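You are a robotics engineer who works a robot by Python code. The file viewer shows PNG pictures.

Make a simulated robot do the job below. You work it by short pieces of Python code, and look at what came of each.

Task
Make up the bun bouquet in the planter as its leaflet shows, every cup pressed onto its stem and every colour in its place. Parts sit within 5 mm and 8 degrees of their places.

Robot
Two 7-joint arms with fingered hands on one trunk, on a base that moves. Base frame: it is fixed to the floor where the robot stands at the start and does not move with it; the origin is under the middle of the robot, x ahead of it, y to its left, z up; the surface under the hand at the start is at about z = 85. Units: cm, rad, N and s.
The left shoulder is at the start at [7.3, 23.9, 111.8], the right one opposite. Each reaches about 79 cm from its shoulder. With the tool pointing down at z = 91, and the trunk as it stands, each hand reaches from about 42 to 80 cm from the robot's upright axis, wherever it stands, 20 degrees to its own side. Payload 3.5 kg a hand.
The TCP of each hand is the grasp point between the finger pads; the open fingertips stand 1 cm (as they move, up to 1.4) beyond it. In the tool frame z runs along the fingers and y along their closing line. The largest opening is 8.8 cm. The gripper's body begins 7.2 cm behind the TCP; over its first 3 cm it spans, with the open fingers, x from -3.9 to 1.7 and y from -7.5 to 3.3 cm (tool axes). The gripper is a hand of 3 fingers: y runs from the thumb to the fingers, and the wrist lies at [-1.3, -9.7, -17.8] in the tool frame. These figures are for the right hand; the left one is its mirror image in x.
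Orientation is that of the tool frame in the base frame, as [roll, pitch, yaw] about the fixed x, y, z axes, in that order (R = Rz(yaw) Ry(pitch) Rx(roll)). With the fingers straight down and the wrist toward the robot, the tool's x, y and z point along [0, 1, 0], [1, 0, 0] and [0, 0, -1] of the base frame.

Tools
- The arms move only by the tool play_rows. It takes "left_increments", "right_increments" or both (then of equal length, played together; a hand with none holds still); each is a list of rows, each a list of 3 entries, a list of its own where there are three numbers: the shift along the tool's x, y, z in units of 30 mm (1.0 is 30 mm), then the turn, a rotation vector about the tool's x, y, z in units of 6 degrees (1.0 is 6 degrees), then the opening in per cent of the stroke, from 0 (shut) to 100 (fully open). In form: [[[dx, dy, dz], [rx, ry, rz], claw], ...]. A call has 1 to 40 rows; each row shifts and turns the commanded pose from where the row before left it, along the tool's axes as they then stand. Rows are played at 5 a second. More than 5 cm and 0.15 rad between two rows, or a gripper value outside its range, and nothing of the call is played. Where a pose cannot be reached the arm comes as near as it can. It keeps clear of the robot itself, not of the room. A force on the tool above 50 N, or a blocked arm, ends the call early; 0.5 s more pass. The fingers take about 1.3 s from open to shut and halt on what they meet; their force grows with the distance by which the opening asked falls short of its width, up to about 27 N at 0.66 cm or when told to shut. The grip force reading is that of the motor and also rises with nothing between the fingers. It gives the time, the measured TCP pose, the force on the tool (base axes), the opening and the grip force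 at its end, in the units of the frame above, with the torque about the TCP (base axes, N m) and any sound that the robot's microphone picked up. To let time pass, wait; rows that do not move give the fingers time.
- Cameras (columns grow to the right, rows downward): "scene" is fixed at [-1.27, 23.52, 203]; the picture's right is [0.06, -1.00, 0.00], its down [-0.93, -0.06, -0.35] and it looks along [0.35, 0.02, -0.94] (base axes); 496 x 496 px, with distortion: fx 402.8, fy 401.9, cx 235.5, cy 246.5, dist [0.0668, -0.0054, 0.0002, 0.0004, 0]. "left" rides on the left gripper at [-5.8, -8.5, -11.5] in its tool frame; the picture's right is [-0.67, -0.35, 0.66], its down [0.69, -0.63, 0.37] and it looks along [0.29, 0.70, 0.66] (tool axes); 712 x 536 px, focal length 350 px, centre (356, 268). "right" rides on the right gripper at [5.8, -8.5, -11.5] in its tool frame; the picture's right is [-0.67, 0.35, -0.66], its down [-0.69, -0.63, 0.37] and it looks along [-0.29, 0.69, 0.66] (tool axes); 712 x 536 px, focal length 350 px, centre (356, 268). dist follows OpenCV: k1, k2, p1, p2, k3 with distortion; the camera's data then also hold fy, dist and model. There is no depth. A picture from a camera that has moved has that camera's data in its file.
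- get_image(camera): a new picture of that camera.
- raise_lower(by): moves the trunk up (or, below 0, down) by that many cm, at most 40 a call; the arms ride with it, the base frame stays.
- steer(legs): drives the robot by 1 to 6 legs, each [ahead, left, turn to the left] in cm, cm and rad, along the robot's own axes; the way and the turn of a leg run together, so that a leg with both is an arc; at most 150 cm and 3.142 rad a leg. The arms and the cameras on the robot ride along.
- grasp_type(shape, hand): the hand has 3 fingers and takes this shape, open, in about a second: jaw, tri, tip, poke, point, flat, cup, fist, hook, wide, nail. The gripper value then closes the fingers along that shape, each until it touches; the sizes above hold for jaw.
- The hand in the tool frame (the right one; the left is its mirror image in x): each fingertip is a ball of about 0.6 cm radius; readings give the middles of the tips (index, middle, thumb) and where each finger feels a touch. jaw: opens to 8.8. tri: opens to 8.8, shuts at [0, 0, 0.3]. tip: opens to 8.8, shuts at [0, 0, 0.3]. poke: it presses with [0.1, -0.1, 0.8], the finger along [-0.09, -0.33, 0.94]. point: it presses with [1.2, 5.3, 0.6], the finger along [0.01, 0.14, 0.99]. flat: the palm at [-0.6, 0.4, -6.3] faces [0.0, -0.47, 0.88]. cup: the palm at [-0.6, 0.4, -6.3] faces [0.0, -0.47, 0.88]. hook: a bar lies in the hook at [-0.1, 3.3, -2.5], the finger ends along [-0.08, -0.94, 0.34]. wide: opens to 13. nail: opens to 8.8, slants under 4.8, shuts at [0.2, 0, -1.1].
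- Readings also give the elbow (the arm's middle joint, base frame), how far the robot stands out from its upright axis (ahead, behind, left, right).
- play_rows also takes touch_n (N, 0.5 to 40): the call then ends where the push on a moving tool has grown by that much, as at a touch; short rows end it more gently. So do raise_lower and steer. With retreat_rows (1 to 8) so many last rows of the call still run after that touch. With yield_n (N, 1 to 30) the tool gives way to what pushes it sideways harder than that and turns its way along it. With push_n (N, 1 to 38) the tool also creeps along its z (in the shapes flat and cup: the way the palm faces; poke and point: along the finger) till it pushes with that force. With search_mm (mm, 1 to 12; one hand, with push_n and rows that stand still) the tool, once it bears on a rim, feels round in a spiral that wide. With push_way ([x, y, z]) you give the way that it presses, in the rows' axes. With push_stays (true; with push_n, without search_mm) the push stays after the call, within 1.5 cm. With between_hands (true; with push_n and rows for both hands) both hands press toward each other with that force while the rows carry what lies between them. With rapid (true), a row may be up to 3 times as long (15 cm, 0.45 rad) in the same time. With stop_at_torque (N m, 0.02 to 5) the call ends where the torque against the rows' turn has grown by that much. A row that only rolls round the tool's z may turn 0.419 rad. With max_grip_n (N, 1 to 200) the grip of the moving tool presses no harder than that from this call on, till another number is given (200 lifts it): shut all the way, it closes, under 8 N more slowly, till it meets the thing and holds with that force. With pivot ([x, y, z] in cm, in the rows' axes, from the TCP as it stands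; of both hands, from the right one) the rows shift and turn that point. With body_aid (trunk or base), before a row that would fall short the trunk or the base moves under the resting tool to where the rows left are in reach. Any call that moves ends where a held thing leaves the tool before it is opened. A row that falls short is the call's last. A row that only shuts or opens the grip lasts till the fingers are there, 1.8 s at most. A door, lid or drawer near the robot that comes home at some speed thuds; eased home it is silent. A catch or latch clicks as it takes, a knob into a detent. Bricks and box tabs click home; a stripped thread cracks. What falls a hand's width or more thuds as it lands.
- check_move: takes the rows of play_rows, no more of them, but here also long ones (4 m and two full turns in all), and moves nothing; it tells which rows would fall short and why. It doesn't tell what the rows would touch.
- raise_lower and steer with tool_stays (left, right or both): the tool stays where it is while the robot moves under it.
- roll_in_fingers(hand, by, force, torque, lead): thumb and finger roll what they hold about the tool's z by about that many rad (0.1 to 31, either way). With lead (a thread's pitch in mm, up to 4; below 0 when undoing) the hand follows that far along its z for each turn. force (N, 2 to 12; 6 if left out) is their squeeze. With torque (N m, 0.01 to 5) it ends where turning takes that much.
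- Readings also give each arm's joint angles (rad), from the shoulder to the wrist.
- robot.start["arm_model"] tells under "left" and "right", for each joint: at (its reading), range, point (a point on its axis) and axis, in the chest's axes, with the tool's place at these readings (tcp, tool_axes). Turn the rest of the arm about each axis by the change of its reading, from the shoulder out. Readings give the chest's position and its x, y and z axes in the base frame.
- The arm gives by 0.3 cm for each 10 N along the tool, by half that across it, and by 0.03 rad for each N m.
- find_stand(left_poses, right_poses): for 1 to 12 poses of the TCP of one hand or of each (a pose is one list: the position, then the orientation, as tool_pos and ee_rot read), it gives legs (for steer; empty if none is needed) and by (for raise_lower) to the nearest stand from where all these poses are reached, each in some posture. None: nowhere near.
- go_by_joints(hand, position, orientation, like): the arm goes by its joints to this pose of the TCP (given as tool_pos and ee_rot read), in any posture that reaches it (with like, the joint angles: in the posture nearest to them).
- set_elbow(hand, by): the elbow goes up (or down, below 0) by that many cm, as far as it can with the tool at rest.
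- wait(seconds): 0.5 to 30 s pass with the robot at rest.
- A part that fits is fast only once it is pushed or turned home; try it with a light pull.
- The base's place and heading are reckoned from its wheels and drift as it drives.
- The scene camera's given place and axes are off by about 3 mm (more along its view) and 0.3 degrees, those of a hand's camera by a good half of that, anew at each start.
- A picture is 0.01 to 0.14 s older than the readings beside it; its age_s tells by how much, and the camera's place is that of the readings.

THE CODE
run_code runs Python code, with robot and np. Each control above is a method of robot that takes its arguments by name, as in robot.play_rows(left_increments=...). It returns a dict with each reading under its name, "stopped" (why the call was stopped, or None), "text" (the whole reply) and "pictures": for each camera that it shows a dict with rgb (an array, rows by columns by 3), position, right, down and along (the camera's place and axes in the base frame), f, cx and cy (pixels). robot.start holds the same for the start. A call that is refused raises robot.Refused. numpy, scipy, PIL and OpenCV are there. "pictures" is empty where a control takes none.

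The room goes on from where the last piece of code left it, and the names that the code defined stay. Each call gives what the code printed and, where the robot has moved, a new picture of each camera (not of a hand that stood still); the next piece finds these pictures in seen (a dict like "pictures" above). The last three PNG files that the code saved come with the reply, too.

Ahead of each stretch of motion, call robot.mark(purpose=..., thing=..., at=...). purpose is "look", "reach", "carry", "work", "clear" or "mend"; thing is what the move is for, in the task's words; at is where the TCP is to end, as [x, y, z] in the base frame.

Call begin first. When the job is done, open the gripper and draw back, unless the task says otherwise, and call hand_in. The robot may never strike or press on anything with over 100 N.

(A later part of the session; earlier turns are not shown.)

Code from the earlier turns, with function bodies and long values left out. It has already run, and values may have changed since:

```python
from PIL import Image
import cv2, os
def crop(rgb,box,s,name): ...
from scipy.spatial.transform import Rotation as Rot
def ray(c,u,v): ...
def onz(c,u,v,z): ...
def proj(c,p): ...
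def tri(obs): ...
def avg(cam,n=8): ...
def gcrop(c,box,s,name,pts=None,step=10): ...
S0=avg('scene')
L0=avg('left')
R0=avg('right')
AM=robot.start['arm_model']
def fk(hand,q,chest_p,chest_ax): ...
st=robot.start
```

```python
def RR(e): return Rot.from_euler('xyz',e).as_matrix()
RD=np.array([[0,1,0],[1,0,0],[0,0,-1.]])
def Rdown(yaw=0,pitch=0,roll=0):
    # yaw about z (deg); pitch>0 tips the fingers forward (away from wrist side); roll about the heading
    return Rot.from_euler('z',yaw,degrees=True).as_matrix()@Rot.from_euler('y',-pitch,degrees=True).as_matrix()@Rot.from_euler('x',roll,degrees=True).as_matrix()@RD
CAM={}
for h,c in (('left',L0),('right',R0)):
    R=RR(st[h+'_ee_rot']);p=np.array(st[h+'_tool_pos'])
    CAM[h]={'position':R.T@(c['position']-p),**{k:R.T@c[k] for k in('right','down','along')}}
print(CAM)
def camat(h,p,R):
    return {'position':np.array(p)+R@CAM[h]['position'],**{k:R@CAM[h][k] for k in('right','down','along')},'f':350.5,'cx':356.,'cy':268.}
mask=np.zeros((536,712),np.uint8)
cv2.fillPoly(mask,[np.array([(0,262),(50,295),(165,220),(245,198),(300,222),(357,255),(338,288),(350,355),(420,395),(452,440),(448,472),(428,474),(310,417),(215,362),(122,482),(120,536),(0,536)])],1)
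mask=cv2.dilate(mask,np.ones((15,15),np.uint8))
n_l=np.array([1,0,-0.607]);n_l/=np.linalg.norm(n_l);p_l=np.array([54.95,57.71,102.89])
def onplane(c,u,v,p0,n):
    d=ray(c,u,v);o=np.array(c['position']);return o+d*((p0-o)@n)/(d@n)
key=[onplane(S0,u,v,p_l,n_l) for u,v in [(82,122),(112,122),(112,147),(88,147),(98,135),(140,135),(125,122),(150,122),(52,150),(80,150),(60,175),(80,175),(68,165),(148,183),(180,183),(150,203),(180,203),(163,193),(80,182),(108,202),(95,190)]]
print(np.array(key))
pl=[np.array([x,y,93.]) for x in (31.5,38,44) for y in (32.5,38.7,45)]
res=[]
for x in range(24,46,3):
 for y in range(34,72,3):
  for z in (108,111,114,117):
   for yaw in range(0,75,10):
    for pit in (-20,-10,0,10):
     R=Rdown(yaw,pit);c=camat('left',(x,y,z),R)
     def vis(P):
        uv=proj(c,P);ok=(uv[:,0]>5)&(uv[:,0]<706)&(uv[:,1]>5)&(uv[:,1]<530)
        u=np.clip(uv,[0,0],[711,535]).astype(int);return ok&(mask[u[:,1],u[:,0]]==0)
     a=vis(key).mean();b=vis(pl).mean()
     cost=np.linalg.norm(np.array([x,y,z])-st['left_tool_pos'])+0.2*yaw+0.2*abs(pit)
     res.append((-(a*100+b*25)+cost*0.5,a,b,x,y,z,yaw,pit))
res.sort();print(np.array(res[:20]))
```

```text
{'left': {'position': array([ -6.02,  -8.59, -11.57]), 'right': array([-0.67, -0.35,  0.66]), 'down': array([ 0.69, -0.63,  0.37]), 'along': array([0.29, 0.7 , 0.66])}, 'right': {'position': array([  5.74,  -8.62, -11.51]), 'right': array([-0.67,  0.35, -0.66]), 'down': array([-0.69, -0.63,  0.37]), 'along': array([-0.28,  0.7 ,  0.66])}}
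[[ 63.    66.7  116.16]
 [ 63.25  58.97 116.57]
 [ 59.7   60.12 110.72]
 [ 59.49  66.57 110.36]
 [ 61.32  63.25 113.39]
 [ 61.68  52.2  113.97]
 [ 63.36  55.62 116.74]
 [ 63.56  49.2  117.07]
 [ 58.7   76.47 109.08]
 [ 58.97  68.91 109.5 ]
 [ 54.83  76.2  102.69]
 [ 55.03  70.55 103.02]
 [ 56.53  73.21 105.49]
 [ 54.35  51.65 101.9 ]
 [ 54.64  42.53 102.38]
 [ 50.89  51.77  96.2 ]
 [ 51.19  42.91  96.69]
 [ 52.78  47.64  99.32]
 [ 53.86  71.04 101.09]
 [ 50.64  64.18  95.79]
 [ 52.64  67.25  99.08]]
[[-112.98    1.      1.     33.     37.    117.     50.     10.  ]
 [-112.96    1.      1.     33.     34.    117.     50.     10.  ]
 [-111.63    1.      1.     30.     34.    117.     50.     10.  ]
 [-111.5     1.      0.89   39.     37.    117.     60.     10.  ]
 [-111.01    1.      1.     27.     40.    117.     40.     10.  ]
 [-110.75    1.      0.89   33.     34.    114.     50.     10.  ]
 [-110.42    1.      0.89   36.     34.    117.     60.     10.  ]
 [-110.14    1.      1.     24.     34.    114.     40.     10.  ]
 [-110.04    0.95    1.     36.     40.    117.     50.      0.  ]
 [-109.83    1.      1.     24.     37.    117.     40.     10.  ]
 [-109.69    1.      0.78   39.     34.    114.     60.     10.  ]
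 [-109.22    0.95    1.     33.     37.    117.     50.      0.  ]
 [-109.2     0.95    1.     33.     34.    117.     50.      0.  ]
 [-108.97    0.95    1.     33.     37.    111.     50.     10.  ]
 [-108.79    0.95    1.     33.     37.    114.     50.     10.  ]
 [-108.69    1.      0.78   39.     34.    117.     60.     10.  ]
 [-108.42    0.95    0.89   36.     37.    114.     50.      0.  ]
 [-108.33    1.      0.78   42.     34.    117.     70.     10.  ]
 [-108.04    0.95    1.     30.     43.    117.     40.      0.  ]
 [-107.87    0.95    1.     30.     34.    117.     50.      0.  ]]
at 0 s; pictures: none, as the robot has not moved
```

```python
from scipy.spatial.transform import Slerp
ST=dict(robot.start)
GRIP={'left':100.,'right':100.}
def upd(r):
    for k,v in r.items():
        if k not in('pictures',): ST[k]=v
    return r
def pose(h): return np.array(ST[h+'_tool_pos'],float),RR(ST[h+'_ee_rot'])
def plan(h,wps,v=18.,w=0.62,rad=3.,start=None,ease=True,g0=None):
    """wps: list of (pos,R or None,grip or None[,speed]); gives a list of poses at 5 Hz with rounded corners"""
    p0,R0_=pose(h) if start is None else start
    Ps=[np.array(p0,float)];Rs=[R0_];Gs=[GRIP[h] if g0 is None else g0];Vs=[]
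    for wp in wps:
        Ps.append(np.array(wp[0],float));Rs.append(Rs[-1] if len(wp)<2 or wp[1] is None else wp[1]);Gs.append(Gs[-1] if len(wp)<3 or wp[2] is None else wp[2]);Vs.append(wp[3] if len(wp)>3 else v)
    n=len(Ps)-1
    L=[np.linalg.norm(Ps[i+1]-Ps[i]) for i in range(n)]
    An=[Rot.from_matrix(Rs[i].T@Rs[i+1]).magnitude() for i in range(n)]
    T=[max(L[i]/Vs[i],An[i]/w,1e-3) for i in range(n)]
    tt=np.r_[0,np.cumsum(T)]
    sl=Slerp(tt,Rot.from_matrix(np.array(Rs)))
    def lin(t): return np.array([np.interp(t,tt,[p[k] for p in Ps]) for k in range(3)])
    def pos(t):
        for i in range(1,n):
            if L[i-1]<1e-6 or L[i]<1e-6: continue
            r=min(rad,0.45*L[i-1],0.45*L[i]); ta=tt[i]-T[i-1]*r/L[i-1]; tb=tt[i]+T[i]*r/L[i]
            if ta<t<tb:
                s=0.5*(t-ta)/(tt[i]-ta) if t<tt[i] else 0.5+0.5*(t-tt[i])/(tb-tt[i])
                return (1-s)**2*lin(ta)+2*s*(1-s)*Ps[i]+s*s*lin(tb)
        return lin(t)
    Tt=tt[-1]; ta=min(0.4,Tt) if ease else 0
    N=max(1,int(np.ceil((Tt+ta)/0.2))); Tall=Tt+ta; out=[]
    for k in range(1,N+1):
        t=Tall*k/N
        if ta>0:
            s=t*t/(2*ta) if t<ta else (Tt-(Tall-t)**2/(2*ta) if t>Tall-ta else t-ta/2)
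        else: s=t
        s=min(max(s,0),Tt); out.append((pos(s),sl(s).as_matrix(),float(np.interp(s,tt,Gs))))
    return out
def rows_of(h,traj,start=None):
    p,R=pose(h) if start is None else start; rows=[]
    for q,Q,g in traj:
        rows.append([(R.T@(q-p)/3.).tolist(),(Rot.from_matrix(R.T@Q).as_rotvec()/np.radians(6)).tolist(),float(np.clip(g,0,100))]);p,R=q,Q
    return rows
def brief(h,r=None):
    r=ST if r is None else r
    p,R=pose(h); yaw=np.degrees(np.arctan2(R[1,1],R[0,1]))
    print(f"t={r['time']} {h} pos={p} yaw={yaw:.1f} z_ax={np.round(R[:,2],3).tolist()} F={r[h+'_force']} T={r[h+'_wrist_torque']} open={r[h+'_opening']} ff={r[h+'_finger_force']} stopped={r.get('stopped')}")
def play(h,rows,**kw):
    r=None
    for i in range(0,len(rows),40):
        r=upd(robot.play_rows(**{h+'_increments':rows[i:i+40]},**kw)); GRIP[h]=rows[min(i+39,len(rows)-1)][2]
        if r['stopped']: break
    brief(h,r); return r
def go(h,wps,v=18.,w=0.62,rad=3.,ease=True,**kw):
    return play(h,rows_of(h,plan(h,wps,v,w,rad,ease=ease)),**kw)
def chk(h,wps,**kw):
    rows=rows_of(h,plan(h,wps,**kw))
    r=robot.check_move(**{h+'_increments':rows[:40]}); print(len(rows),r['text']); return r
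def chkl(h,wps):
    rows=rows_of(h,[(np.array(w[0],float),w[1],GRIP[h]) for w in wps])
    r=robot.check_move(**{h+'_increments':rows}); print(r['text']); return r
chk('left',[((34,39,115),Rdown(50,10))])
for yaw in (-120,-90,-60,0,60,90,120):
    print(yaw); chkl('left',[((38,38,110),Rdown(yaw/2)),((38,38,110),Rdown(yaw)),((38,38,97),Rdown(yaw))])
for yaw in (-120,-90,-60,0,60,90,120):
    print('leaf',yaw); chkl('left',[((50,20,110),Rdown(yaw/2)),((56,10,105),Rdown(yaw)),((56,10,92),Rdown(yaw)),((56,-8,92),Rdown(yaw))])
```

```text
10 every row is in reach
left fingertips at the last pose, as now bent (base frame): [[37.3, 42.3, 115.9], [36.3, 43.3, 115.8], [30.6, 35.2, 114.3]]
-120
left hand would fall short: row 2, 3 (row 2: joint 1, 5 at its end (1 is at the shoulder); short by 0.1 cm and 0.785 rad; another posture of the arm reaches the last pose; with body_aid the robot looks for a place from which the rows are in reach)
left fingertips at the last pose, as now bent (base frame): [[34.9, 33.9, 97.0], [36.1, 33.1, 96.9], [40.3, 42.3, 97.2]]
-90
left hand would fall short: row 2, 3 (row 2: joint 1, 5 at its end (1 is at the shoulder); short by 0.1 cm and 0.279 rad; another posture of the arm reaches the last pose; with body_aid the robot looks for a place from which the rows are in reach)
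left fingertips at the last pose, as now bent (base frame): [[37.3, 33.0, 97.0], [38.7, 32.9, 96.9], [37.8, 42.9, 97.1]]
-60
every row is in reach
left fingertips at the last pose, as now bent (base frame): [[39.8, 33.4, 97.0], [41.1, 34.0, 96.9], [35.3, 42.3, 97.1]]
0
every row is in reach
left fingertips at the last pose, as now bent (base frame): [[42.7, 37.4, 97.1], [42.8, 38.8, 97.0], [32.8, 37.9, 97.1]]
60
every row is in reach
left fingertips at the last pose, as now bent (base frame): [[40.7, 41.9, 97.1], [39.6, 42.7, 97.0], [35.3, 33.6, 97.1]]
90
every row is in reach
left fingertips at the last pose, as now bent (base frame): [[38.3, 42.8, 97.0], [36.9, 42.9, 96.9], [37.8, 32.9, 97.1]]
120
left hand would fall short: row 2, 3 (row 2: joint 2, 7 at its end (1 is at the shoulder); short by 0.2 cm and 0.332 rad; another posture of the arm reaches the last pose; with body_aid the robot looks for a place from which the rows are in reach)
left fingertips at the last pose, as now bent (base frame): [[35.8, 42.4, 97.0], [34.5, 41.8, 96.9], [40.3, 33.6, 97.1]]
leaf -120
every row is in reach
left fingertips at the last pose, as now bent (base frame): [[52.9, -12.1, 92.0], [54.1, -12.9, 91.9], [58.3, -3.7, 92.1]]
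leaf -90
every row is in reach
left fingertips at the last pose, as now bent (base frame): [[55.3, -13.0, 92.0], [56.7, -13.1, 91.9], [55.8, -3.1, 92.1]]
leaf -60
every row is in reach
left fingertips at the last pose, as now bent (base frame): [[57.8, -12.6, 92.0], [59.1, -12.0, 91.9], [53.3, -3.7, 92.1]]
leaf 0
left hand would fall short: row 4 (row 4: the arm would meet the other arm; short by 3.9 cm and 0.0 rad; the last pose is in reach with the trunk moved by 5.0 cm; with body_aid the robot looks for a place from which the rows are in reach)
left fingertips at the last pose, as now bent (base frame): [[60.7, -8.6, 92.0], [60.8, -7.2, 91.9], [50.8, -8.1, 92.1]]
leaf 60
left hand would fall short: row 4 (row 4: the arm would meet the other arm; short by 10.1 cm and 0.0 rad; another posture of the arm reaches the last pose; with body_aid the robot looks for a place from which the rows are in reach)
left fingertips at the last pose, as now bent (base frame): [[58.7, -4.1, 92.0], [57.5, -3.3, 91.9], [53.3, -12.4, 92.1]]
leaf 90
left hand would fall short: row 2, 3, 4 (row 2: the arm would meet the other arm; short by 0.9 cm and 0.052 rad; no clear posture reaches the last pose from here; it does with the base 10.0 cm ahead and 0.0 to the left; it does with the tool turned by [-0.367, -0.367, 0.0] rad about the base axes; with body_aid the robot looks for a place from which the rows are in reach)
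left fingertips at the last pose, as now bent (base frame): [[56.3, -3.2, 92.0], [54.9, -3.1, 91.9], [55.8, -13.1, 92.1]]
leaf 120
left hand would fall short: row 2, 3, 4 (row 2: joint 5, 7 at its end (1 is at the shoulder); short by 5.8 cm and 0.489 rad; no clear posture reaches the last pose from here; it does with the base 20.0 cm ahead and 0.0 to the left; with body_aid the robot looks for a place from which the rows are in reach)
left fingertips at the last pose, as now bent (base frame): [[53.8, -3.6, 92.0], [52.5, -4.2, 91.9], [58.3, -12.4, 92.1]]
at 0 s; pictures: scene
```

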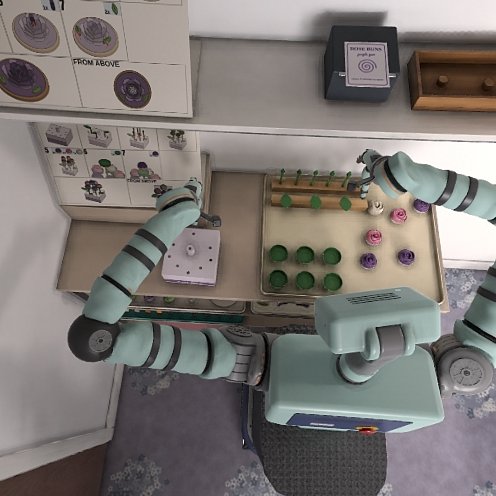

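```python
robot.mark(purpose='look',thing='leaflet and planter',at=[34,39,115])
r=go('left',[((34,39,115),Rdown(50,10))])
print(r['text'])
L1=avg('left');S1=avg('scene')
def rectify(c,p0,ex,ey,W,H,s,name=None):
    uu,vv=np.meshgrid(np.arange(int(W*s)),np.arange(int(H*s)))
    P=np.array(p0)+uu.reshape(-1,1)/s*np.array(ex)+vv.reshape(-1,1)/s*np.array(ey)
    uv=proj(c,P).reshape(uu.shape+(2,)).astype(np.float32)
    im=cv2.remap(c['rgb'],uv[...,0],uv[...,1],cv2.INTER_CUBIC)
    if name: Image.fromarray(im).save(name)
    return im
ey_l=-np.array([0.607,0,1]);ey_l/=np.linalg.norm(ey_l)
_=rectify(L1,p_l+np.array([0,24,0])-ey_l*22,(0,-1,0),ey_l,48,33,28,'a.png')
```

```text
t=2.5 left pos=[ 33.83  39.1  114.99] yaw=50.2 z_ax=[0.113, 0.131, -0.985] F=[-0.3, -0.3, 1.2] T=[0.03, 0.0, 0.02] open=8.77 ff=0.1 stopped=None
time: 2.5
left_tool_pos: [33.83, 39.1, 114.99]
left_ee_rot: [2.968, 0.003, 2.446]
left_force: [-0.3, -0.3, 1.2]
left_wrist_torque: [0.03, 0.0, 0.02]
left_opening: 8.77
left_finger_force: 0.1
left_shape: jaw
left_fingertips: [[-0.42, 4.95, 0.18], [0.96, 4.98, 0.24], [-0.01, -4.98, 0.11]]
left_joint angles: [0.934, 2.492, -0.286, 2.428, 2.19, -1.639, 2.087]
left_elbow: [-0.46, 44.17, 132.92]
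right_tool_pos: [51.74, -5.35, 114.64]
right_ee_rot: [-3.139, 0.001, 1.57]
right_force: [-0.1, -0.3, 0.2]
right_wrist_torque: [-0.02, 0.02, 0.01]
right_opening: 8.78
right_finger_force: 0.1
right_shape: jaw
right_fingertips: [[0.56, 4.86, 0.24], [-0.86, 4.96, 0.22], [-0.04, -4.98, 0.05]]
right_joint angles: [2.185, 0.939, -1.401, 1.775, -2.192, 1.754, -2.349]
right_elbow: [32.35, -33.29, 129.67]
left joints allow a turn about the tool's z of: [1.92, -0.698]
trunk travel left (down, up): [-20.0, 25.5]
robot x, y, heading: [-0.0, 0.1, 0.003]
stands out: [58.1, 23.0, 51.7, 39.4]
chest position: [2.47, 0.11, 112.13]
chest axes: [[0.9849, -0.0002, -0.1732], [0.0, 1.0, -0.0009], [0.1732, 0.0009, 0.9849]]
at 3 s; pictures: scene, left, a.png
```

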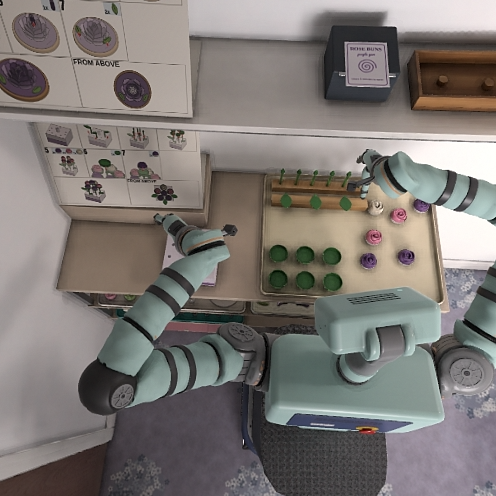

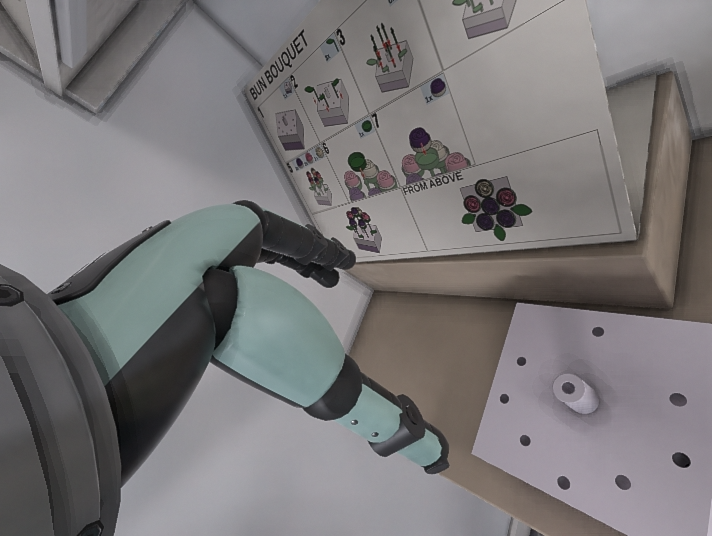

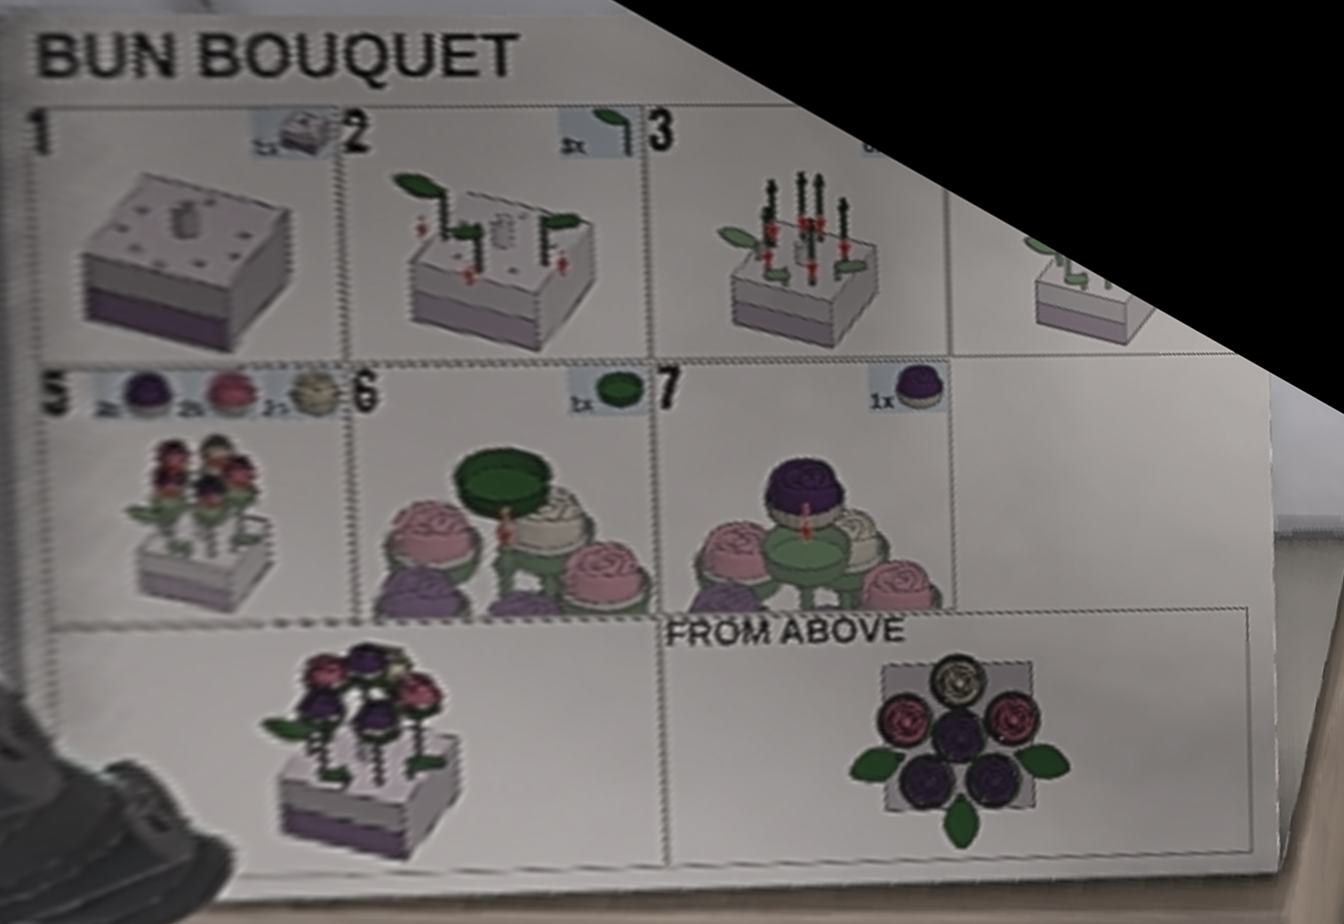

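```python
gcrop(L1,(440,160,560,260),9,'a.png',step=10)
gcrop(L1,(460,290,712,536),4,'b.png',step=20)
def blob(c,u,v,r=13,frac=0.5,dark=None):
    g=c['rgb'].astype(float).mean(2); u0,v0=int(round(u)),int(round(v))
    w=g[v0-r:v0+r+1,u0-r:u0+r+1]; W=cv2.resize(w,None,fx=8,fy=8,interpolation=cv2.INTER_CUBIC)
    bg=np.median(np.r_[w[0],w[-1],w[:,0],w[:,-1]])
    m=(W<bg*0.8).astype(np.uint8)
    n,lab=cv2.connectedComponents(m); k=lab[int((v-v0+r+.5)*8),int((u-u0+r+.5)*8)]
    cs,_=cv2.findContours((lab==k).astype(np.uint8),cv2.RETR_EXTERNAL,cv2.CHAIN_APPROX_NONE)
    pts=cs[0][:,0,:].astype(float); pts=(pts+.5)/8-.5+[u0-r,v0-r]
    e=cv2.fitEllipse(pts.astype(np.float32)); return np.array(e[0]),np.array(e[1]),pts
h0={'A':(494,414),'B':(594.7,426.7),'C':(653,482.3),'H':(467.3,500),'O':(529.6,495.5)}
h1={'A':(598,331),'B':(678,399),'C':(681,459),'D':(623,482),'E':(563,482),'F':(525,440),'G':(504,398),'H':(521,361),'O':(568,387)}
b0={k:blob(L0,*v,r=12 if k!='O' else 10) for k,v in h0.items()}; b1={k:blob(L1,*v,r=12 if k!='O' else 8) for k,v in h1.items()}
for k in b0: print(k,b0[k][:2],b1[k][:2],tri([(L0,*b0[k][0]),(L1,*b1[k][0])]))
print(L1['position'],L0['position'])
```

```text
A (array([494.24, 414.27]), array([10.62, 12.34])) (array([597.63, 331.32]), array([ 9.92, 12.16])) (array([43.17, 38.48, 92.19]), [0.13, 0.13])
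B (array([594.75, 426.97]), array([13.1, 16.8])) (array([677.69, 399.22]), array([12.73, 18.07])) (array([38.84, 33.02, 92.63]), [0.13, 0.13])
C (array([652.84, 482.67]), array([14.84, 21.46])) (array([680.93, 459.62]), array([13.91, 20.18])) (array([35.07, 32.59, 92.58]), [0.13, 0.13])
H (array([467.49, 500.28]), array([10.33, 14.11])) (array([521.03, 360.92]), array([9.18, 9.57])) (array([39.43, 44.41, 91.75]), [0.12, 0.12])
O (array([529.88, 495.82]), array([13.39, 17.99])) (array([567.97, 387.71]), array([11.68, 13.45])) (array([37.31, 38.64, 95.36]), [0.13, 0.13])
[ 31.55  27.4  124.9 ] [ 34.89  29.63 122.77]
at 3 s; pictures: a.png, b.png
```

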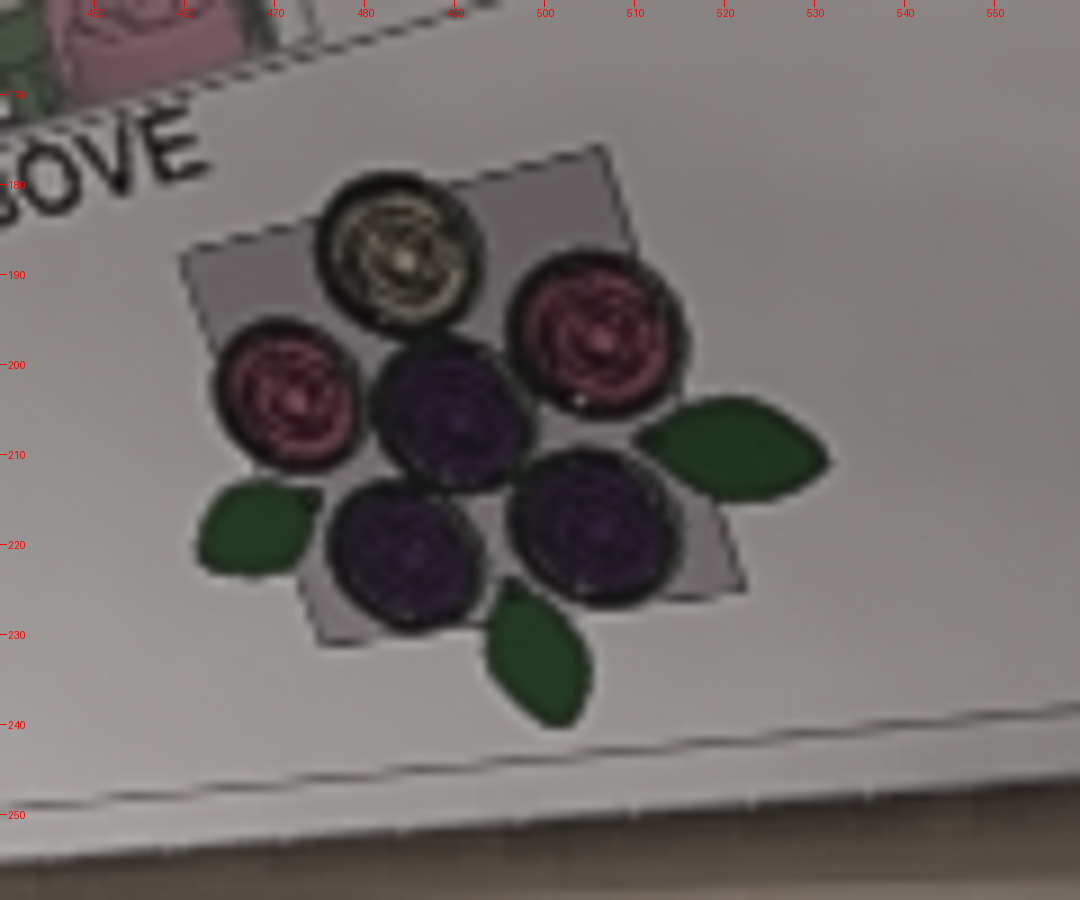

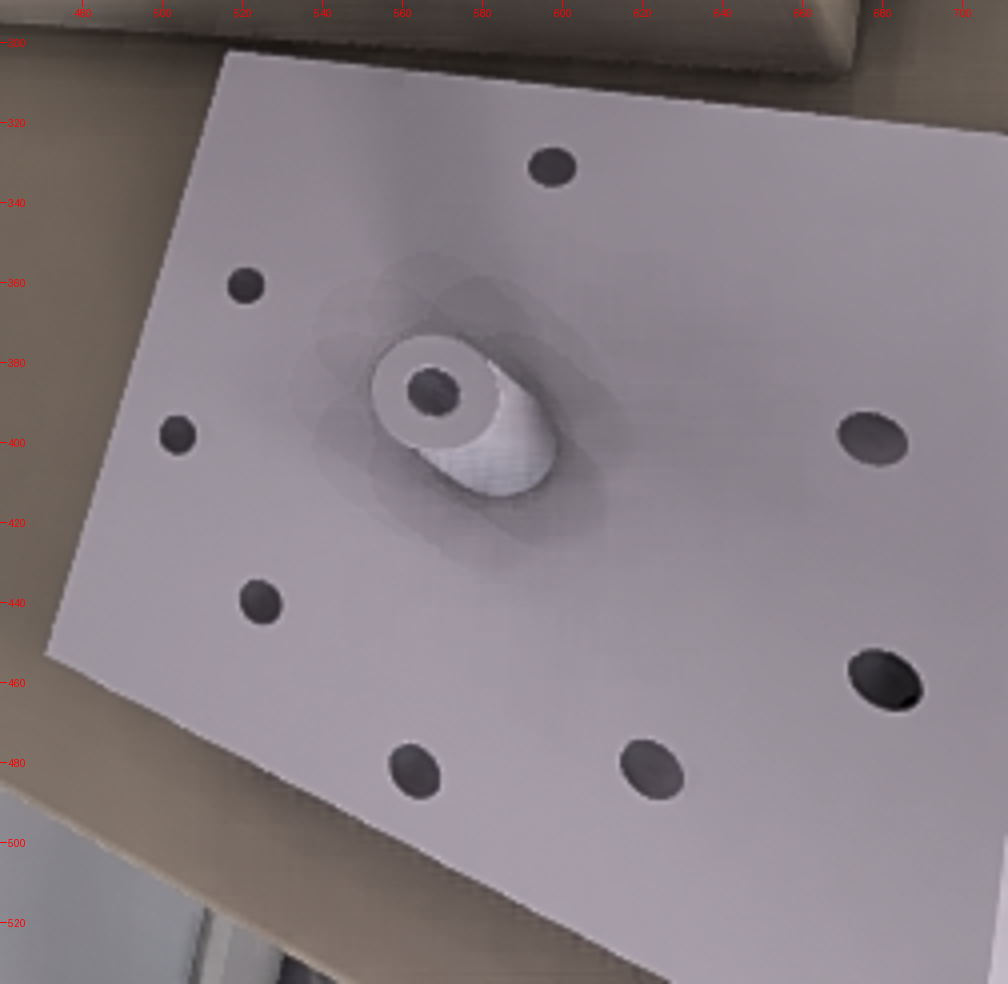

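```python
for z in (92.0,92.5,93):
    print(z)
    Q={k:onz(L1,*b1[k][0],z) for k in b1 if k!='O'}
    cen=np.mean([Q[k] for k in 'ABDFH'],0); print('centre',cen)
    for k in Q:
        d=Q[k]-cen; pts=np.array([onz(L1,*p,z) for p in b1[k][2][::6]]); dia=2*np.linalg.norm(pts-Q[k],axis=1).mean()
        print(k,Q[k],'r %.2f ang %.1f dia %.2f'%(np.hypot(*d[:2]),np.degrees(np.arctan2(d[1],d[0])),dia), onz(L0,*b0[k][0],z) if k in b0 else '')
    print('corners',onz(L1,516.3,302,z),onz(L1,470.5,452.7,z),onz(L0,560,340,z))
Hm=cv2.getPerspectiveTransform(np.float32([(459.5,187.7),(506.5,175.5),(522.5,225),(475,231.3)]),np.float32([(7.5,7.5),(7.5,-7.5),(-7.5,-7.5),(-7.5,7.5)]))
f=lambda u,v: cv2.perspectiveTransform(np.array([[[u,v]]],float),Hm)[0,0]
for a,b in [((473.5,215),(461.7,221.7)),((496.3,225),(502,240.3)),((511.7,208.3),(531.7,210.8))]:
    A_,B_=f(*a),f(*b);d=B_-A_;print(A_,B_,np.degrees(np.arctan2(d[1],d[0])))
for p in [(484,188),(506,196.7),(505.5,218),(484.5,221.3),(471.5,203.5),(490,205.5)]: print(f(*p))
print('leaves')
for n,t,tip,s in [(1,(70.5,220),(3,251.5),(286.5,208)),(2,(158.7,290.3),(113,331.5),(316,209)),(3,(233.3,351),(203.5,398),(346,210.2))]:
    print(n,onz(R0,*t,92.05),onz(R0,*tip,94.3))
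```

```text
92.0
centre [37.3  38.89 92.  ]
A [43.16 38.66 92.  ] r 5.86 ang -2.3 dia 0.89 [43.29 38.42 92.  ]
B [38.9  33.24 92.  ] r 5.87 ang -74.2 dia 0.90 [39.   32.98 92.  ]
C [35.06 32.79 92.  ] r 6.49 ang -110.2 dia 0.91 [35.15 32.54 92.  ]
D [32.43 35.62 92.  ] r 5.87 ang -146.1 dia 0.90 
E [30.82 39.14 92.  ] r 6.49 ang 177.8 dia 0.90 
F [32.7  42.52 92.  ] r 5.87 ang 141.7 dia 0.90 
G [35.54 45.14 92.  ] r 6.49 ang 105.8 dia 0.90 
H [39.33 44.4  92.  ] r 5.88 ang 69.8 dia 0.90 [39.44 44.17 92.  ]
corners [45.34 46.32 92.  ] [29.91 46.97 92.  ] [44.84 30.61 92.  ]
92.5
centre [37.22 38.71 92.5 ]
A [42.98 38.49 92.5 ] r 5.77 ang -2.3 dia 0.88 [43.16 38.28 92.5 ]
B [38.79 33.15 92.5 ] r 5.78 ang -74.2 dia 0.89 [38.94 32.93 92.5 ]
C [35.01 32.71 92.5 ] r 6.39 ang -110.2 dia 0.89 [35.15 32.49 92.5 ]
D [32.42 35.49 92.5 ] r 5.78 ang -146.1 dia 0.89 
E [30.83 38.96 92.5 ] r 6.39 ang 177.8 dia 0.89 
F [32.68 42.29 92.5 ] r 5.78 ang 141.7 dia 0.88 
G [35.48 44.87 92.5 ] r 6.39 ang 105.8 dia 0.88 
H [39.22 44.15 92.5 ] r 5.79 ang 69.8 dia 0.88 [39.37 43.93 92.5 ]
corners [45.13 46.03 92.5 ] [29.94 46.67 92.5 ] [44.68 30.59 92.5 ]
93
centre [37.13 38.54 93.  ]
A [42.81 38.32 93.  ] r 5.68 ang -2.3 dia 0.86 [43.02 38.14 93.  ]
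B [38.68 33.06 93.  ] r 5.69 ang -74.2 dia 0.88 [38.87 32.87 93.  ]
C [34.96 32.63 93.  ] r 6.30 ang -110.2 dia 0.88 [35.14 32.45 93.  ]
D [32.4  35.37 93.  ] r 5.69 ang -146.1 dia 0.87 
E [30.84 38.78 93.  ] r 6.29 ang 177.8 dia 0.87 
F [32.66 42.06 93.  ] r 5.69 ang 141.7 dia 0.87 
G [35.42 44.6  93.  ] r 6.30 ang 105.8 dia 0.87 
H [39.1  43.89 93.  ] r 5.70 ang 69.8 dia 0.87 [39.3 43.7 93. ]
corners [44.92 45.75 93.  ] [29.96 46.38 93.  ] [44.51 30.58 93.  ]
[-2.04  6.07] [-3.59 10.92] 107.70727602867251
[-6.39 -0.03] [-11.54  -0.18] -178.31987709624448
[-2.06 -6.05] [ -3.75 -11.07] -108.69029611364647
[ 5.57 -0.12]
[ 1.62 -5.53]
[-4.65 -3.43]
[-4.66  3.23]
[1.74 5.4 ]
[-0.03 -0.13]
leaves
1 [57.91 10.93 92.05] [52.23 10.68 94.3 ]
2 [57.95  1.94 92.05] [52.26  1.86 94.3 ]
3 [57.9  -7.05 92.05] [52.24 -6.92 94.3 ]
at 3 s; pictures: none, as the robot has not moved
```

```python
PC=np.array([37.3,38.75]);PA=-2.2;ZT=92.2
def hole(k):
    a={'A':0,'B':-72,'C':-108,'D':-144,'E':180,'F':144,'G':108,'H':72,'O':0}[k]+PA
    r=0 if k=='O' else (6.45 if k in 'CEG' else 5.84)
    return PC+r*np.array([np.cos(np.radians(a)),np.sin(np.radians(a))])
def chk2(wl,wr=None):
    kw={}
    if wl: kw['left_increments']=rows_of('left',[(np.array(w[0],float),w[1],GRIP['left']) for w in wl])
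    if wr: kw['right_increments']=rows_of('right',[(np.array(w[0],float),w[1],GRIP['right']) for w in wr])
    if wl and wr:
        n=max(len(wl),len(wr))
        for k in kw:
            while len(kw[k])<n: kw[k].append([[0,0,0],[0,0,0],kw[k][-1][2]])
    r=robot.check_move(**kw); print('   ',[l for l in r['text'].split('\n') if 'fingertips' not in l]); return r
park=[((42,-32,114),Rdown(0))]
G=hole('G');E=hole('E');C=hole('C')
print('G via +90'); chk2([((42,30,112),Rdown(60)),((58,11,101),Rdown(90)),((58,11,91),Rdown(90)),((58,11,103),Rdown(90)),((*G,103),Rdown(16)),((*G,95),Rdown(16))],park)
print('G via -90'); chk2([((42,30,112),Rdown(-20)),((58,11,101),Rdown(-90)),((58,11,91),Rdown(-90)),((58,11,103),Rdown(-90)),((*G,103),Rdown(-164)),((*G,95),Rdown(-164))],park)
print('E via -90'); chk2([((42,30,112),Rdown(-20)),((58,2,101),Rdown(-90)),((58,2,91),Rdown(-90)),((58,2,103),Rdown(-90)),((*E,103),Rdown(-92)),((*E,95),Rdown(-92))],park)
print('E via +90'); chk2([((42,30,112),Rdown(60)),((58,2,101),Rdown(90)),((58,2,91),Rdown(90)),((58,2,103),Rdown(90)),((*E,103),Rdown(88)),((*E,95),Rdown(88))],park)
print('C via -90'); chk2([((42,30,112),Rdown(-20)),((58,-7,101),Rdown(-90)),((58,-7,91),Rdown(-90)),((58,-7,103),Rdown(-90)),((*C,103),Rdown(-20)),((*C,95),Rdown(-20))],park)
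lp=[((36,56,115),Rdown(0))]
for yw in (30,60,90,110):
  print('right to planter',yw); chk2(lp,[((51,-5,112),Rdown(0)),((45,10,112),Rdown(yw)),((*C,108),Rdown(yw)),((*E,108),Rdown(yw)),((*hole('A'),108),Rdown(yw)),((*hole('H'),108),Rdown(yw))])
```

```text
G via +90
    ['every row is in reach']
G via -90
    ['left hand would fall short: row 5, 6 (row 5: joint 5 at its end (1 is at the shoulder); short by 26.9 cm and 0.855 rad; another posture of the arm reaches the last pose; with body_aid the robot looks for a place from which the rows are in reach)']
E via -90
    ['left hand would fall short: row 5 (row 5: joint 1, 3, 5 at its end (1 is at the shoulder); short by 2.1 cm and 0.0 rad; another posture of the arm reaches the last pose; with body_aid the robot looks for a place from which the rows are in reach)']
E via +90
    ['left hand would fall short: row 2, 3, 4, 5, 6 (row 2: joint 5, 7 at its end (1 is at the shoulder); short by 3.7 cm and 0.07 rad; another posture of the arm reaches the last pose; with body_aid the robot looks for a place from which the rows are in reach)']
C via -90
    ['every row is in reach']
right to planter 30
    ["right hand would fall short: row 3, 4, 5, 6 (row 3: the arm would meet the robot's body; short by 8.3 cm and 0.0 rad; no clear posture reaches the last pose from here; it does with the base 0.0 cm ahead and 20.0 to the left; with body_aid the robot looks for a place from which the rows are in reach)"]
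right to planter 60
    ["right hand would fall short: row 3, 4, 5, 6 (row 3: the arm would meet the robot's body; short by 5.2 cm and 0.0 rad; no clear posture reaches the last pose from here; it does with the base 0.0 cm ahead and 20.0 to the left; with body_aid the robot looks for a place from which the rows are in reach)"]
right to planter 90
    ['right hand would fall short: row 2, 3, 4, 5, 6 (row 2: joint 7 at its end (1 is at the shoulder); short by 6.2 cm and 0.611 rad; no clear posture reaches the last pose from here; it does with the base 0.0 cm ahead and 20.0 to the left; with body_aid the robot looks for a place from which the rows are in reach)']
right to planter 110
    ['right hand would fall short: row 2, 3, 4, 5, 6 (row 2: joint 7 at its end (1 is at the shoulder); short by 8.2 cm and 0.977 rad; no clear posture reaches the last pose from here; it does with the base 0.0 cm ahead and 20.0 to the left; with body_aid the robot looks for a place from which the rows are in reach)']
at 3 s; pictures: scene
```

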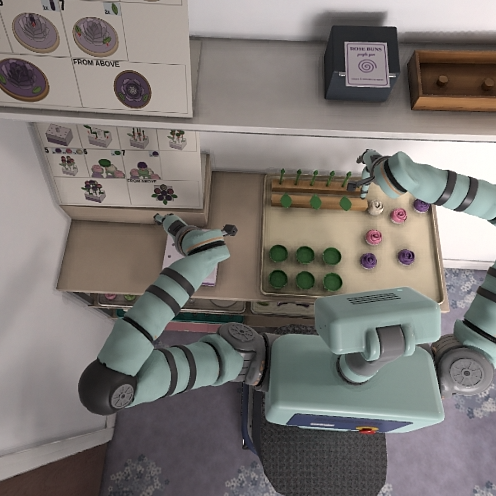

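```python
ims=[]
for sl_ in (0.44,):
    ex=np.array([0,-1,0.]);ey=np.array([-1,0,sl_]);ey/=np.linalg.norm(ey)
    for c in (R0,L0):
        im=rectify(c,np.array([58.0,10.95,91.85])-ex*3-ey*1.5,ex,ey,6,9,90); im=np.clip(im.astype(float)*1.8,0,255).astype(np.uint8)
        for i in range(7): cv2.line(im,(i*90,0),(i*90,809),(255,255,0),1) if i==3 else None
        for j in range(9): cv2.line(im,(0,int((j+.5)*90)),(20,int((j+.5)*90)),(255,255,0),1)
        cv2.circle(im,(270,135),36,(255,0,0),1)
        ims.append(im)
Image.fromarray(np.hstack(ims)).save('a.png')
gcrop(L0,(240,190,480,490),4,'b.png',step=20,pts=proj(L0,[np.array(st['left_tool_pos'])+RR(st['left_ee_rot'])@np.array(t) for t in st['left_fingertips']+[[0,0,0]]]))
def ik(h,p,R,q0,cp=None,ca=None,it=80):
    cp=ST['chest position'] if cp is None else cp; ca=ST['chest axes'] if ca is None else ca
    from scipy.optimize import least_squares
    lo,hi=np.array(AM[h]['range']).T
    def f(q):
        a,B,_=fk(h,q,cp,ca); return np.r_[a-p,20*Rot.from_matrix(R.T@B).as_rotvec(),0.02*(q-q0)]
    s=least_squares(f,np.clip(q0,lo+1e-3,hi-1e-3),bounds=(lo,hi)); return s.x,np.linalg.norm(s.fun[:6])
q,e=ik('left',np.array([58,11,91.]),Rdown(90),np.array(ST['left_joint angles']));print(q,e,np.array(fk('left',q,ST['chest position'],ST['chest axes'])[2]))
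```

```text
[-1.15  2.57  1.31  1.89  1.89 -1.42  3.  ] 17.071451037747853 [[  6.09  17.3  111.58]
 [  4.49  23.68 113.  ]
 [ 10.43  29.62 116.34]
 [ 26.45  41.7  123.4 ]
 [ 33.6   35.78 120.96]
 [ 43.51  20.52 114.1 ]
 [ 45.22  21.39 108.94]]
at 3 s; pictures: a.png, b.png
```

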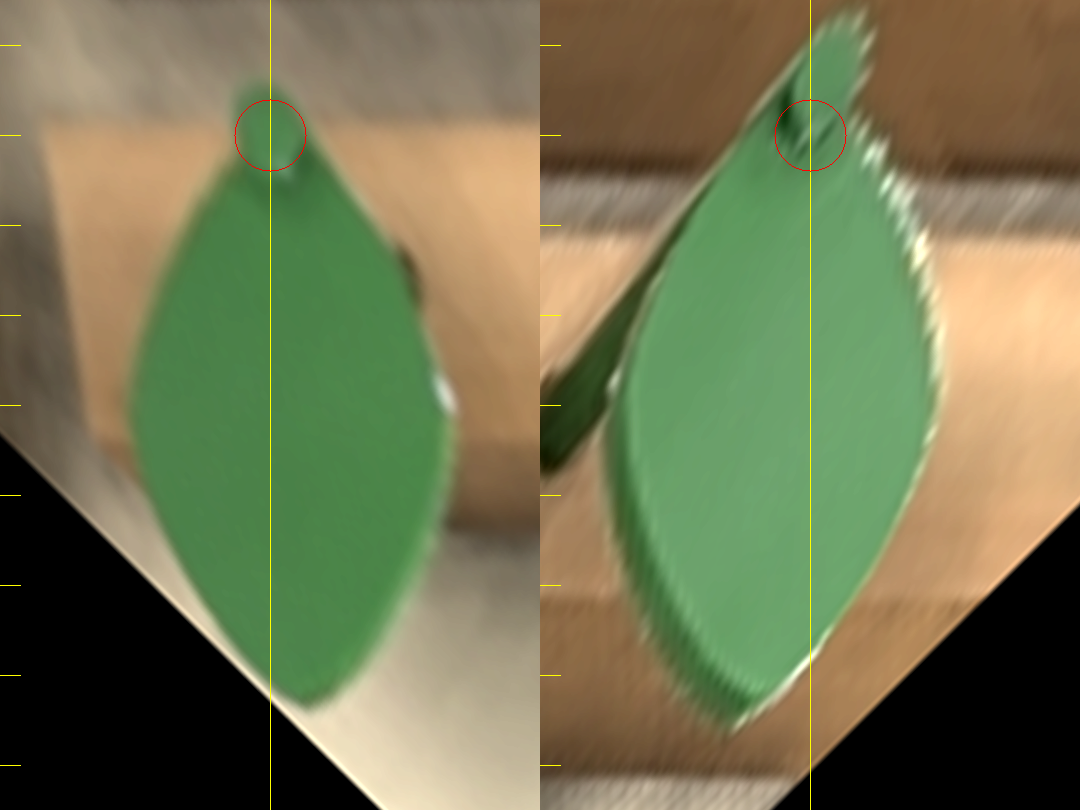

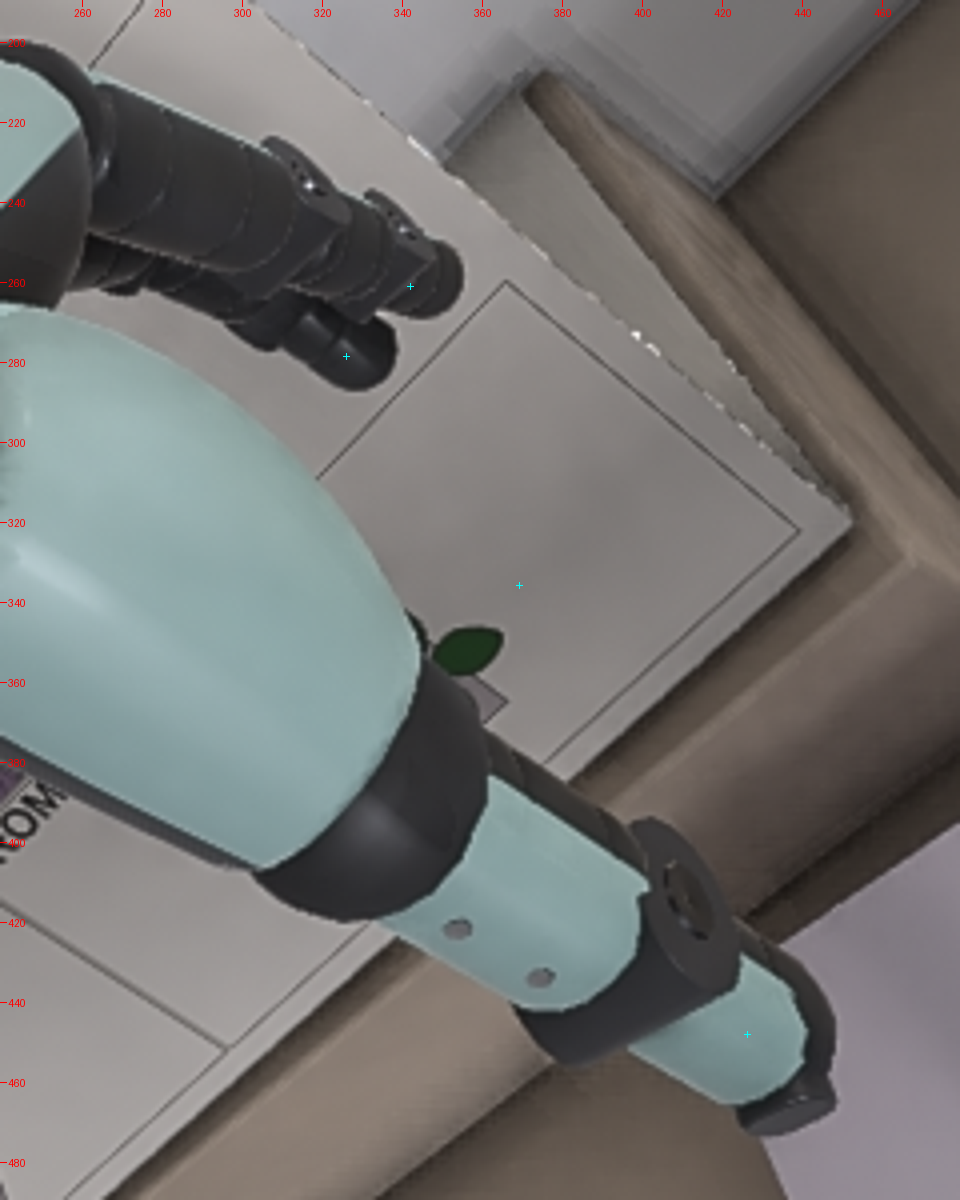

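```python
rng=np.random.default_rng(0)
def sols(h,p,R,n=25):
    lo,hi=np.array(AM[h]['range']).T; out=[]
    for i in range(n):
        q,e=ik(h,np.array(p,float),R,rng.uniform(lo,hi))
        if e<0.3:
            pts=fk(h,q,ST['chest position'],ST['chest axes'])[2]; out.append(np.r_[q,np.min(np.minimum(q-lo,hi-q)),pts[3]])
    out=np.array(out)
    return out[np.argsort(-out[:,7])] if len(out) else out
print(ST['left_joint angles'])
for nm,p,R in [('l1+90',(58,11,91),Rdown(90)),('l2+90',(58,2,91),Rdown(90)),('l2-90',(58,2,91),Rdown(-90)),('E-92',(*E,99),Rdown(-92)),('E88',(*E,99),Rdown(88)),('G16',(*G,99),Rdown(16))]:
    print(nm);print(sols('left',p,R,20)[:8])
```

```text
[0.934, 2.492, -0.286, 2.428, 2.19, -1.639, 2.087]
l1+90
[[  1.92   0.42  -1.86   1.08  -2.21   2.13  -1.34   0.65  38.23  21.18 118.19]
 [  1.73   0.44  -1.49   1.08   2.31  -2.51  -2.78   0.22  38.66  23.16 113.42]
 [  1.63   0.42  -1.29   1.08   2.35  -2.77  -2.59   0.09  38.55  23.46 110.77]
 [  2.17   0.25  -2.41   1.07   2.7   -1.69   2.94   0.07  36.14  15.44 122.99]
 [  1.31  -0.4    0.52   1.06  -0.14  -2.64   2.54   0.    30.11   7.18  99.72]
 [  1.31  -0.4    0.52   1.06   0.81   2.64  -2.8    0.    30.11   7.18  99.71]
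 [  1.31  -0.4    0.52   1.06   0.81   2.64  -2.8    0.    30.11   7.18  99.71]
 [  1.31  -0.4    0.52   1.06   0.81   2.64  -2.8    0.    30.11   7.18  99.71]]
l2+90
[[  1.8    0.09  -1.51   0.63  -2.77   2.48  -1.7    0.1   36.64  12.51 112.53]
 [  1.51  -0.35   0.35   0.61   0.99   2.84  -2.58   0.02  32.08   6.55 104.9 ]
 [  2.06   0.    -2.34   0.64   2.86  -1.98   3.     0.    35.03   9.37 117.31]
 [  2.06   0.    -2.34   0.64   2.86  -1.98   3.     0.    35.03   9.37 117.31]
 [  2.06   0.    -2.34   0.64   2.86  -1.98   3.     0.    35.03   9.37 117.31]
 [  1.54  -0.4    0.57   0.62   0.03  -2.67   2.92   0.    31.45   5.5  105.31]
 [  2.1   -0.4    2.57   0.61  -2.08  -1.87   2.55   0.    30.63   2.76 114.48]
 [  1.54  -0.4    0.57   0.62   0.03  -2.67   2.92   0.    31.45   5.5  105.32]]
l2-90
[[  1.4    0.56  -0.94   1.14  -1.85   1.47   1.88   0.97  37.16  29.89 106.34]
 [  1.17   0.07   0.01   1.13   1.61  -2.24  -0.21   0.47  34.12  19.76  97.48]
 [  1.98   0.6   -2.1    1.15  -0.43   0.91   1.56   0.47  37.63  26.28 120.82]
 [  2.     0.59  -2.14   1.15  -0.37   0.9    1.53   0.43  37.58  25.87 121.21]
 [  1.63   0.66  -1.41   1.15   2.46  -1.16  -0.62   0.4   37.82  30.41 112.64]
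 [  1.23  -0.18   0.45   1.13   1.31  -2.51  -0.26   0.22  32.69  13.45  98.03]
 [  1.21  -0.12   0.33   1.13   2.65   2.45   1.01   0.22  33.02  15.04  97.58]
 [  1.33  -0.31   0.77   1.14   1.04  -2.57  -0.39   0.09  31.99   9.8   99.97]]
E-92
[[ -0.59   1.62   0.81   1.97  -1.34   1.73   1.26   0.54   4.24  53.96 115.62]
 [ -0.02   1.29   0.58   2.01  -1.84   2.24   1.25   0.51   6.99  53.39 104.36]
 [  1.48   2.15  -1.5    2.07  -1.06   1.5    1.12   0.42   4.61  51.72 123.18]
 [  1.19   2.16  -1.25   2.06  -0.97   1.45   1.07   0.41   4.98  51.07 124.84]
 [  0.5    2.29  -0.74   2.04  -0.66   1.33   0.88   0.27   7.01  47.93 130.1 ]
 [  2.56   0.64   2.36   2.04   0.33   1.68  -0.48   0.21  28.64  27.79 136.19]
 [  2.8    0.9    2.49   2.03   0.17   1.39  -0.08   0.08  21.97  33.99 139.17]
 [ -0.49   1.59   0.75   1.98   2.86  -1.78  -0.76   0.01   4.36  54.11 114.34]]
E88
[[  0.05   2.14   0.17   2.49  -2.27   2.05  -1.29   0.02  11.42  49.09 127.68]
 [  0.12   2.39   0.01   2.5   -2.02   1.69  -1.12   0.02  11.23  44.58 133.2 ]
 [  0.11   2.57  -0.06   2.5   -1.87   1.45  -1.05   0.    11.44  40.51 136.39]
 [  0.11   2.57  -0.06   2.5   -1.87   1.45  -1.05   0.    11.44  40.51 136.39]
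 [  0.11   2.57  -0.06   2.5   -1.87   1.45  -1.05   0.    11.44  40.51 136.39]
 [  0.11   2.57  -0.06   2.5   -1.87   1.45  -1.05   0.    11.44  40.51 136.39]
 [  0.11   2.57  -0.06   2.5    2.11  -1.45   2.93   0.    11.46  40.51 136.39]]
G16
[[ -0.36   1.29   0.83   2.32   1.73  -1.75   1.25   0.19   1.03  53.41 106.31]
 [ -0.34   1.27   0.83   2.32   1.73  -1.77   1.25   0.19   1.19  53.36 105.89]
 [  0.05   0.98   0.75   2.34   1.91  -2.35   1.39   0.17   6.92  50.1   96.23]
 [  2.54   0.43   2.22   2.37   1.6    1.18   0.72   0.14  29.9   22.02 135.44]
 [  2.42   0.35   2.16   2.38   1.55   1.36   0.72   0.14  32.28  20.25 132.41]
 [  0.95   2.42  -1.1    2.38  -1.92   0.64  -2.34   0.13   0.64  47.03 130.06]
 [  2.06   0.15   1.92   2.39  -0.51  -1.9   -1.25   0.13  37.08  17.46 121.41]
 [  2.05   2.38  -1.91   2.39   1.59  -1.22   1.13   0.13  -1.7   51.48 117.68]]
at 3 s; pictures: none, as the robot has not moved
```

```python
for ro in (0,-10,-15,10):
    print('E via -90 roll',ro); chk2([((45,30,108),Rdown(-20)),((58,2,101),Rdown(-90,0,ro)),((58,2,91),Rdown(-90,0,ro)),((58,2,99),Rdown(-90,0,ro)),((45,22,101),Rdown(-90,0,ro)),((*E,100),Rdown(-92,0,ro)),((*E,98),Rdown(-92,0,ro)),((*E,95),Rdown(-92,0,ro)),((*E,100),Rdown(-92,0,ro))],park)
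for ro in (0,-10,10):
    print('G via +90 roll',ro); chk2([((45,28,108),Rdown(70)),((58,11,99),Rdown(90,0,ro)),((58,11,91),Rdown(90,0,ro)),((58,11,99),Rdown(90,0,ro)),((45,28,102),Rdown(50,0,ro)),((*G,100),Rdown(16,0,ro)),((*G,95),Rdown(16,0,ro)),((*G,103),Rdown(16,0,ro)),((58,2,101),Rdown(-90)),((58,2,91),Rdown(-90))],park)
for yw in (-60,-40,-20,0):
    print('buns',yw); chk2([((45,20,108),Rdown(yw)),((56,-17,88),Rdown(yw)),((52,-23.5,88),Rdown(yw)),((57,-30,88),Rdown(yw)),((46,-15,88),Rdown(yw)),((39,-13,88),Rdown(yw)),((40,-24,88),Rdown(yw)),((39,11,87),Rdown(yw)),((31,11,87),Rdown(yw)),((31,3,87),Rdown(yw)),((31,-4,87),Rdown(yw))],[((40,-50,114),Rdown(0))])
```

```text
E via -90 roll 0
    ['every row is in reach']
E via -90 roll -10
    ['left hand would fall short: row 6, 7, 9 (row 6: joint 5 at its end (1 is at the shoulder); short by 8.9 cm and 0.017 rad; another posture of the arm reaches the last pose; with body_aid the robot looks for a place from which the rows are in reach)']
E via -90 roll -15
    ['left hand would fall short: row 6, 7, 8, 9 (row 6: joint 5 at its end (1 is at the shoulder); short by 14.1 cm and 0.017 rad; another posture of the arm reaches the last pose; with body_aid the robot looks for a place from which the rows are in reach)']
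E via -90 roll 10
    ['every row is in reach']
G via +90 roll 0
    ['every row is in reach']
G via +90 roll -10
    ['every row is in reach']
G via +90 roll 10
    ['every row is in reach']
buns -60
    ["left hand would fall short: row 4, 5, 9, 10 (row 4: the arm would meet the robot's body; short by 5.2 cm and 0.0 rad; another posture of the arm reaches the last pose; with body_aid the robot looks for a place from which the rows are in reach)", 'right hand would fall short: row 1, 2, 3, 4, 5, 6, 7, 8, 9, 10, 11 (row 1: joint 7 at its end (1 is at the shoulder); short by 10.9 cm and 0.017 rad; another posture of the arm reaches the last pose; with body_aid the robot looks for a place from which the rows are in reach)']
buns -40
    ["left hand would fall short: row 4, 5, 9, 10 (row 4: the arm would meet the robot's body; short by 5.1 cm and 0.0 rad; another posture of the arm reaches the last pose; with body_aid the robot looks for a place from which the rows are in reach)", 'right hand would fall short: row 1, 2, 3, 4, 5, 6, 7, 8, 9, 10, 11 (row 1: joint 7 at its end (1 is at the shoulder); short by 10.6 cm and 0.017 rad; another posture of the arm reaches the last pose; with body_aid the robot looks for a place from which the rows are in reach)']
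buns -20
    ["left hand would fall short: row 4, 5, 9, 10 (row 4: the arm would meet the robot's body; short by 6.7 cm and 0.0 rad; another posture of the arm reaches the last pose; with body_aid the robot looks for a place from which the rows are in reach)", 'right hand would fall short: row 1, 2, 3, 4, 5, 6, 7, 8, 9, 10, 11 (row 1: joint 7 at its end (1 is at the shoulder); short by 12.3 cm and 0.0 rad; another posture of the arm reaches the last pose; with body_aid the robot looks for a place from which the rows are in reach)']
buns 0
    ["left hand would fall short: row 3, 4, 5, 9, 10, 11 (row 3: the arm would meet the robot's body; short by 1.9 cm and 0.0 rad; another posture of the arm reaches the last pose; with body_aid the robot looks for a place from which the rows are in reach)", 'right hand would fall short: row 1, 2, 3, 4, 5, 6, 7, 8, 9, 10, 11 (row 1: joint 7 at its end (1 is at the shoulder); short by 12.3 cm and 0.0 rad; another posture of the arm reaches the last pose; with body_aid the robot looks for a place from which the rows are in reach)']
at 3 s; pictures: scene
```

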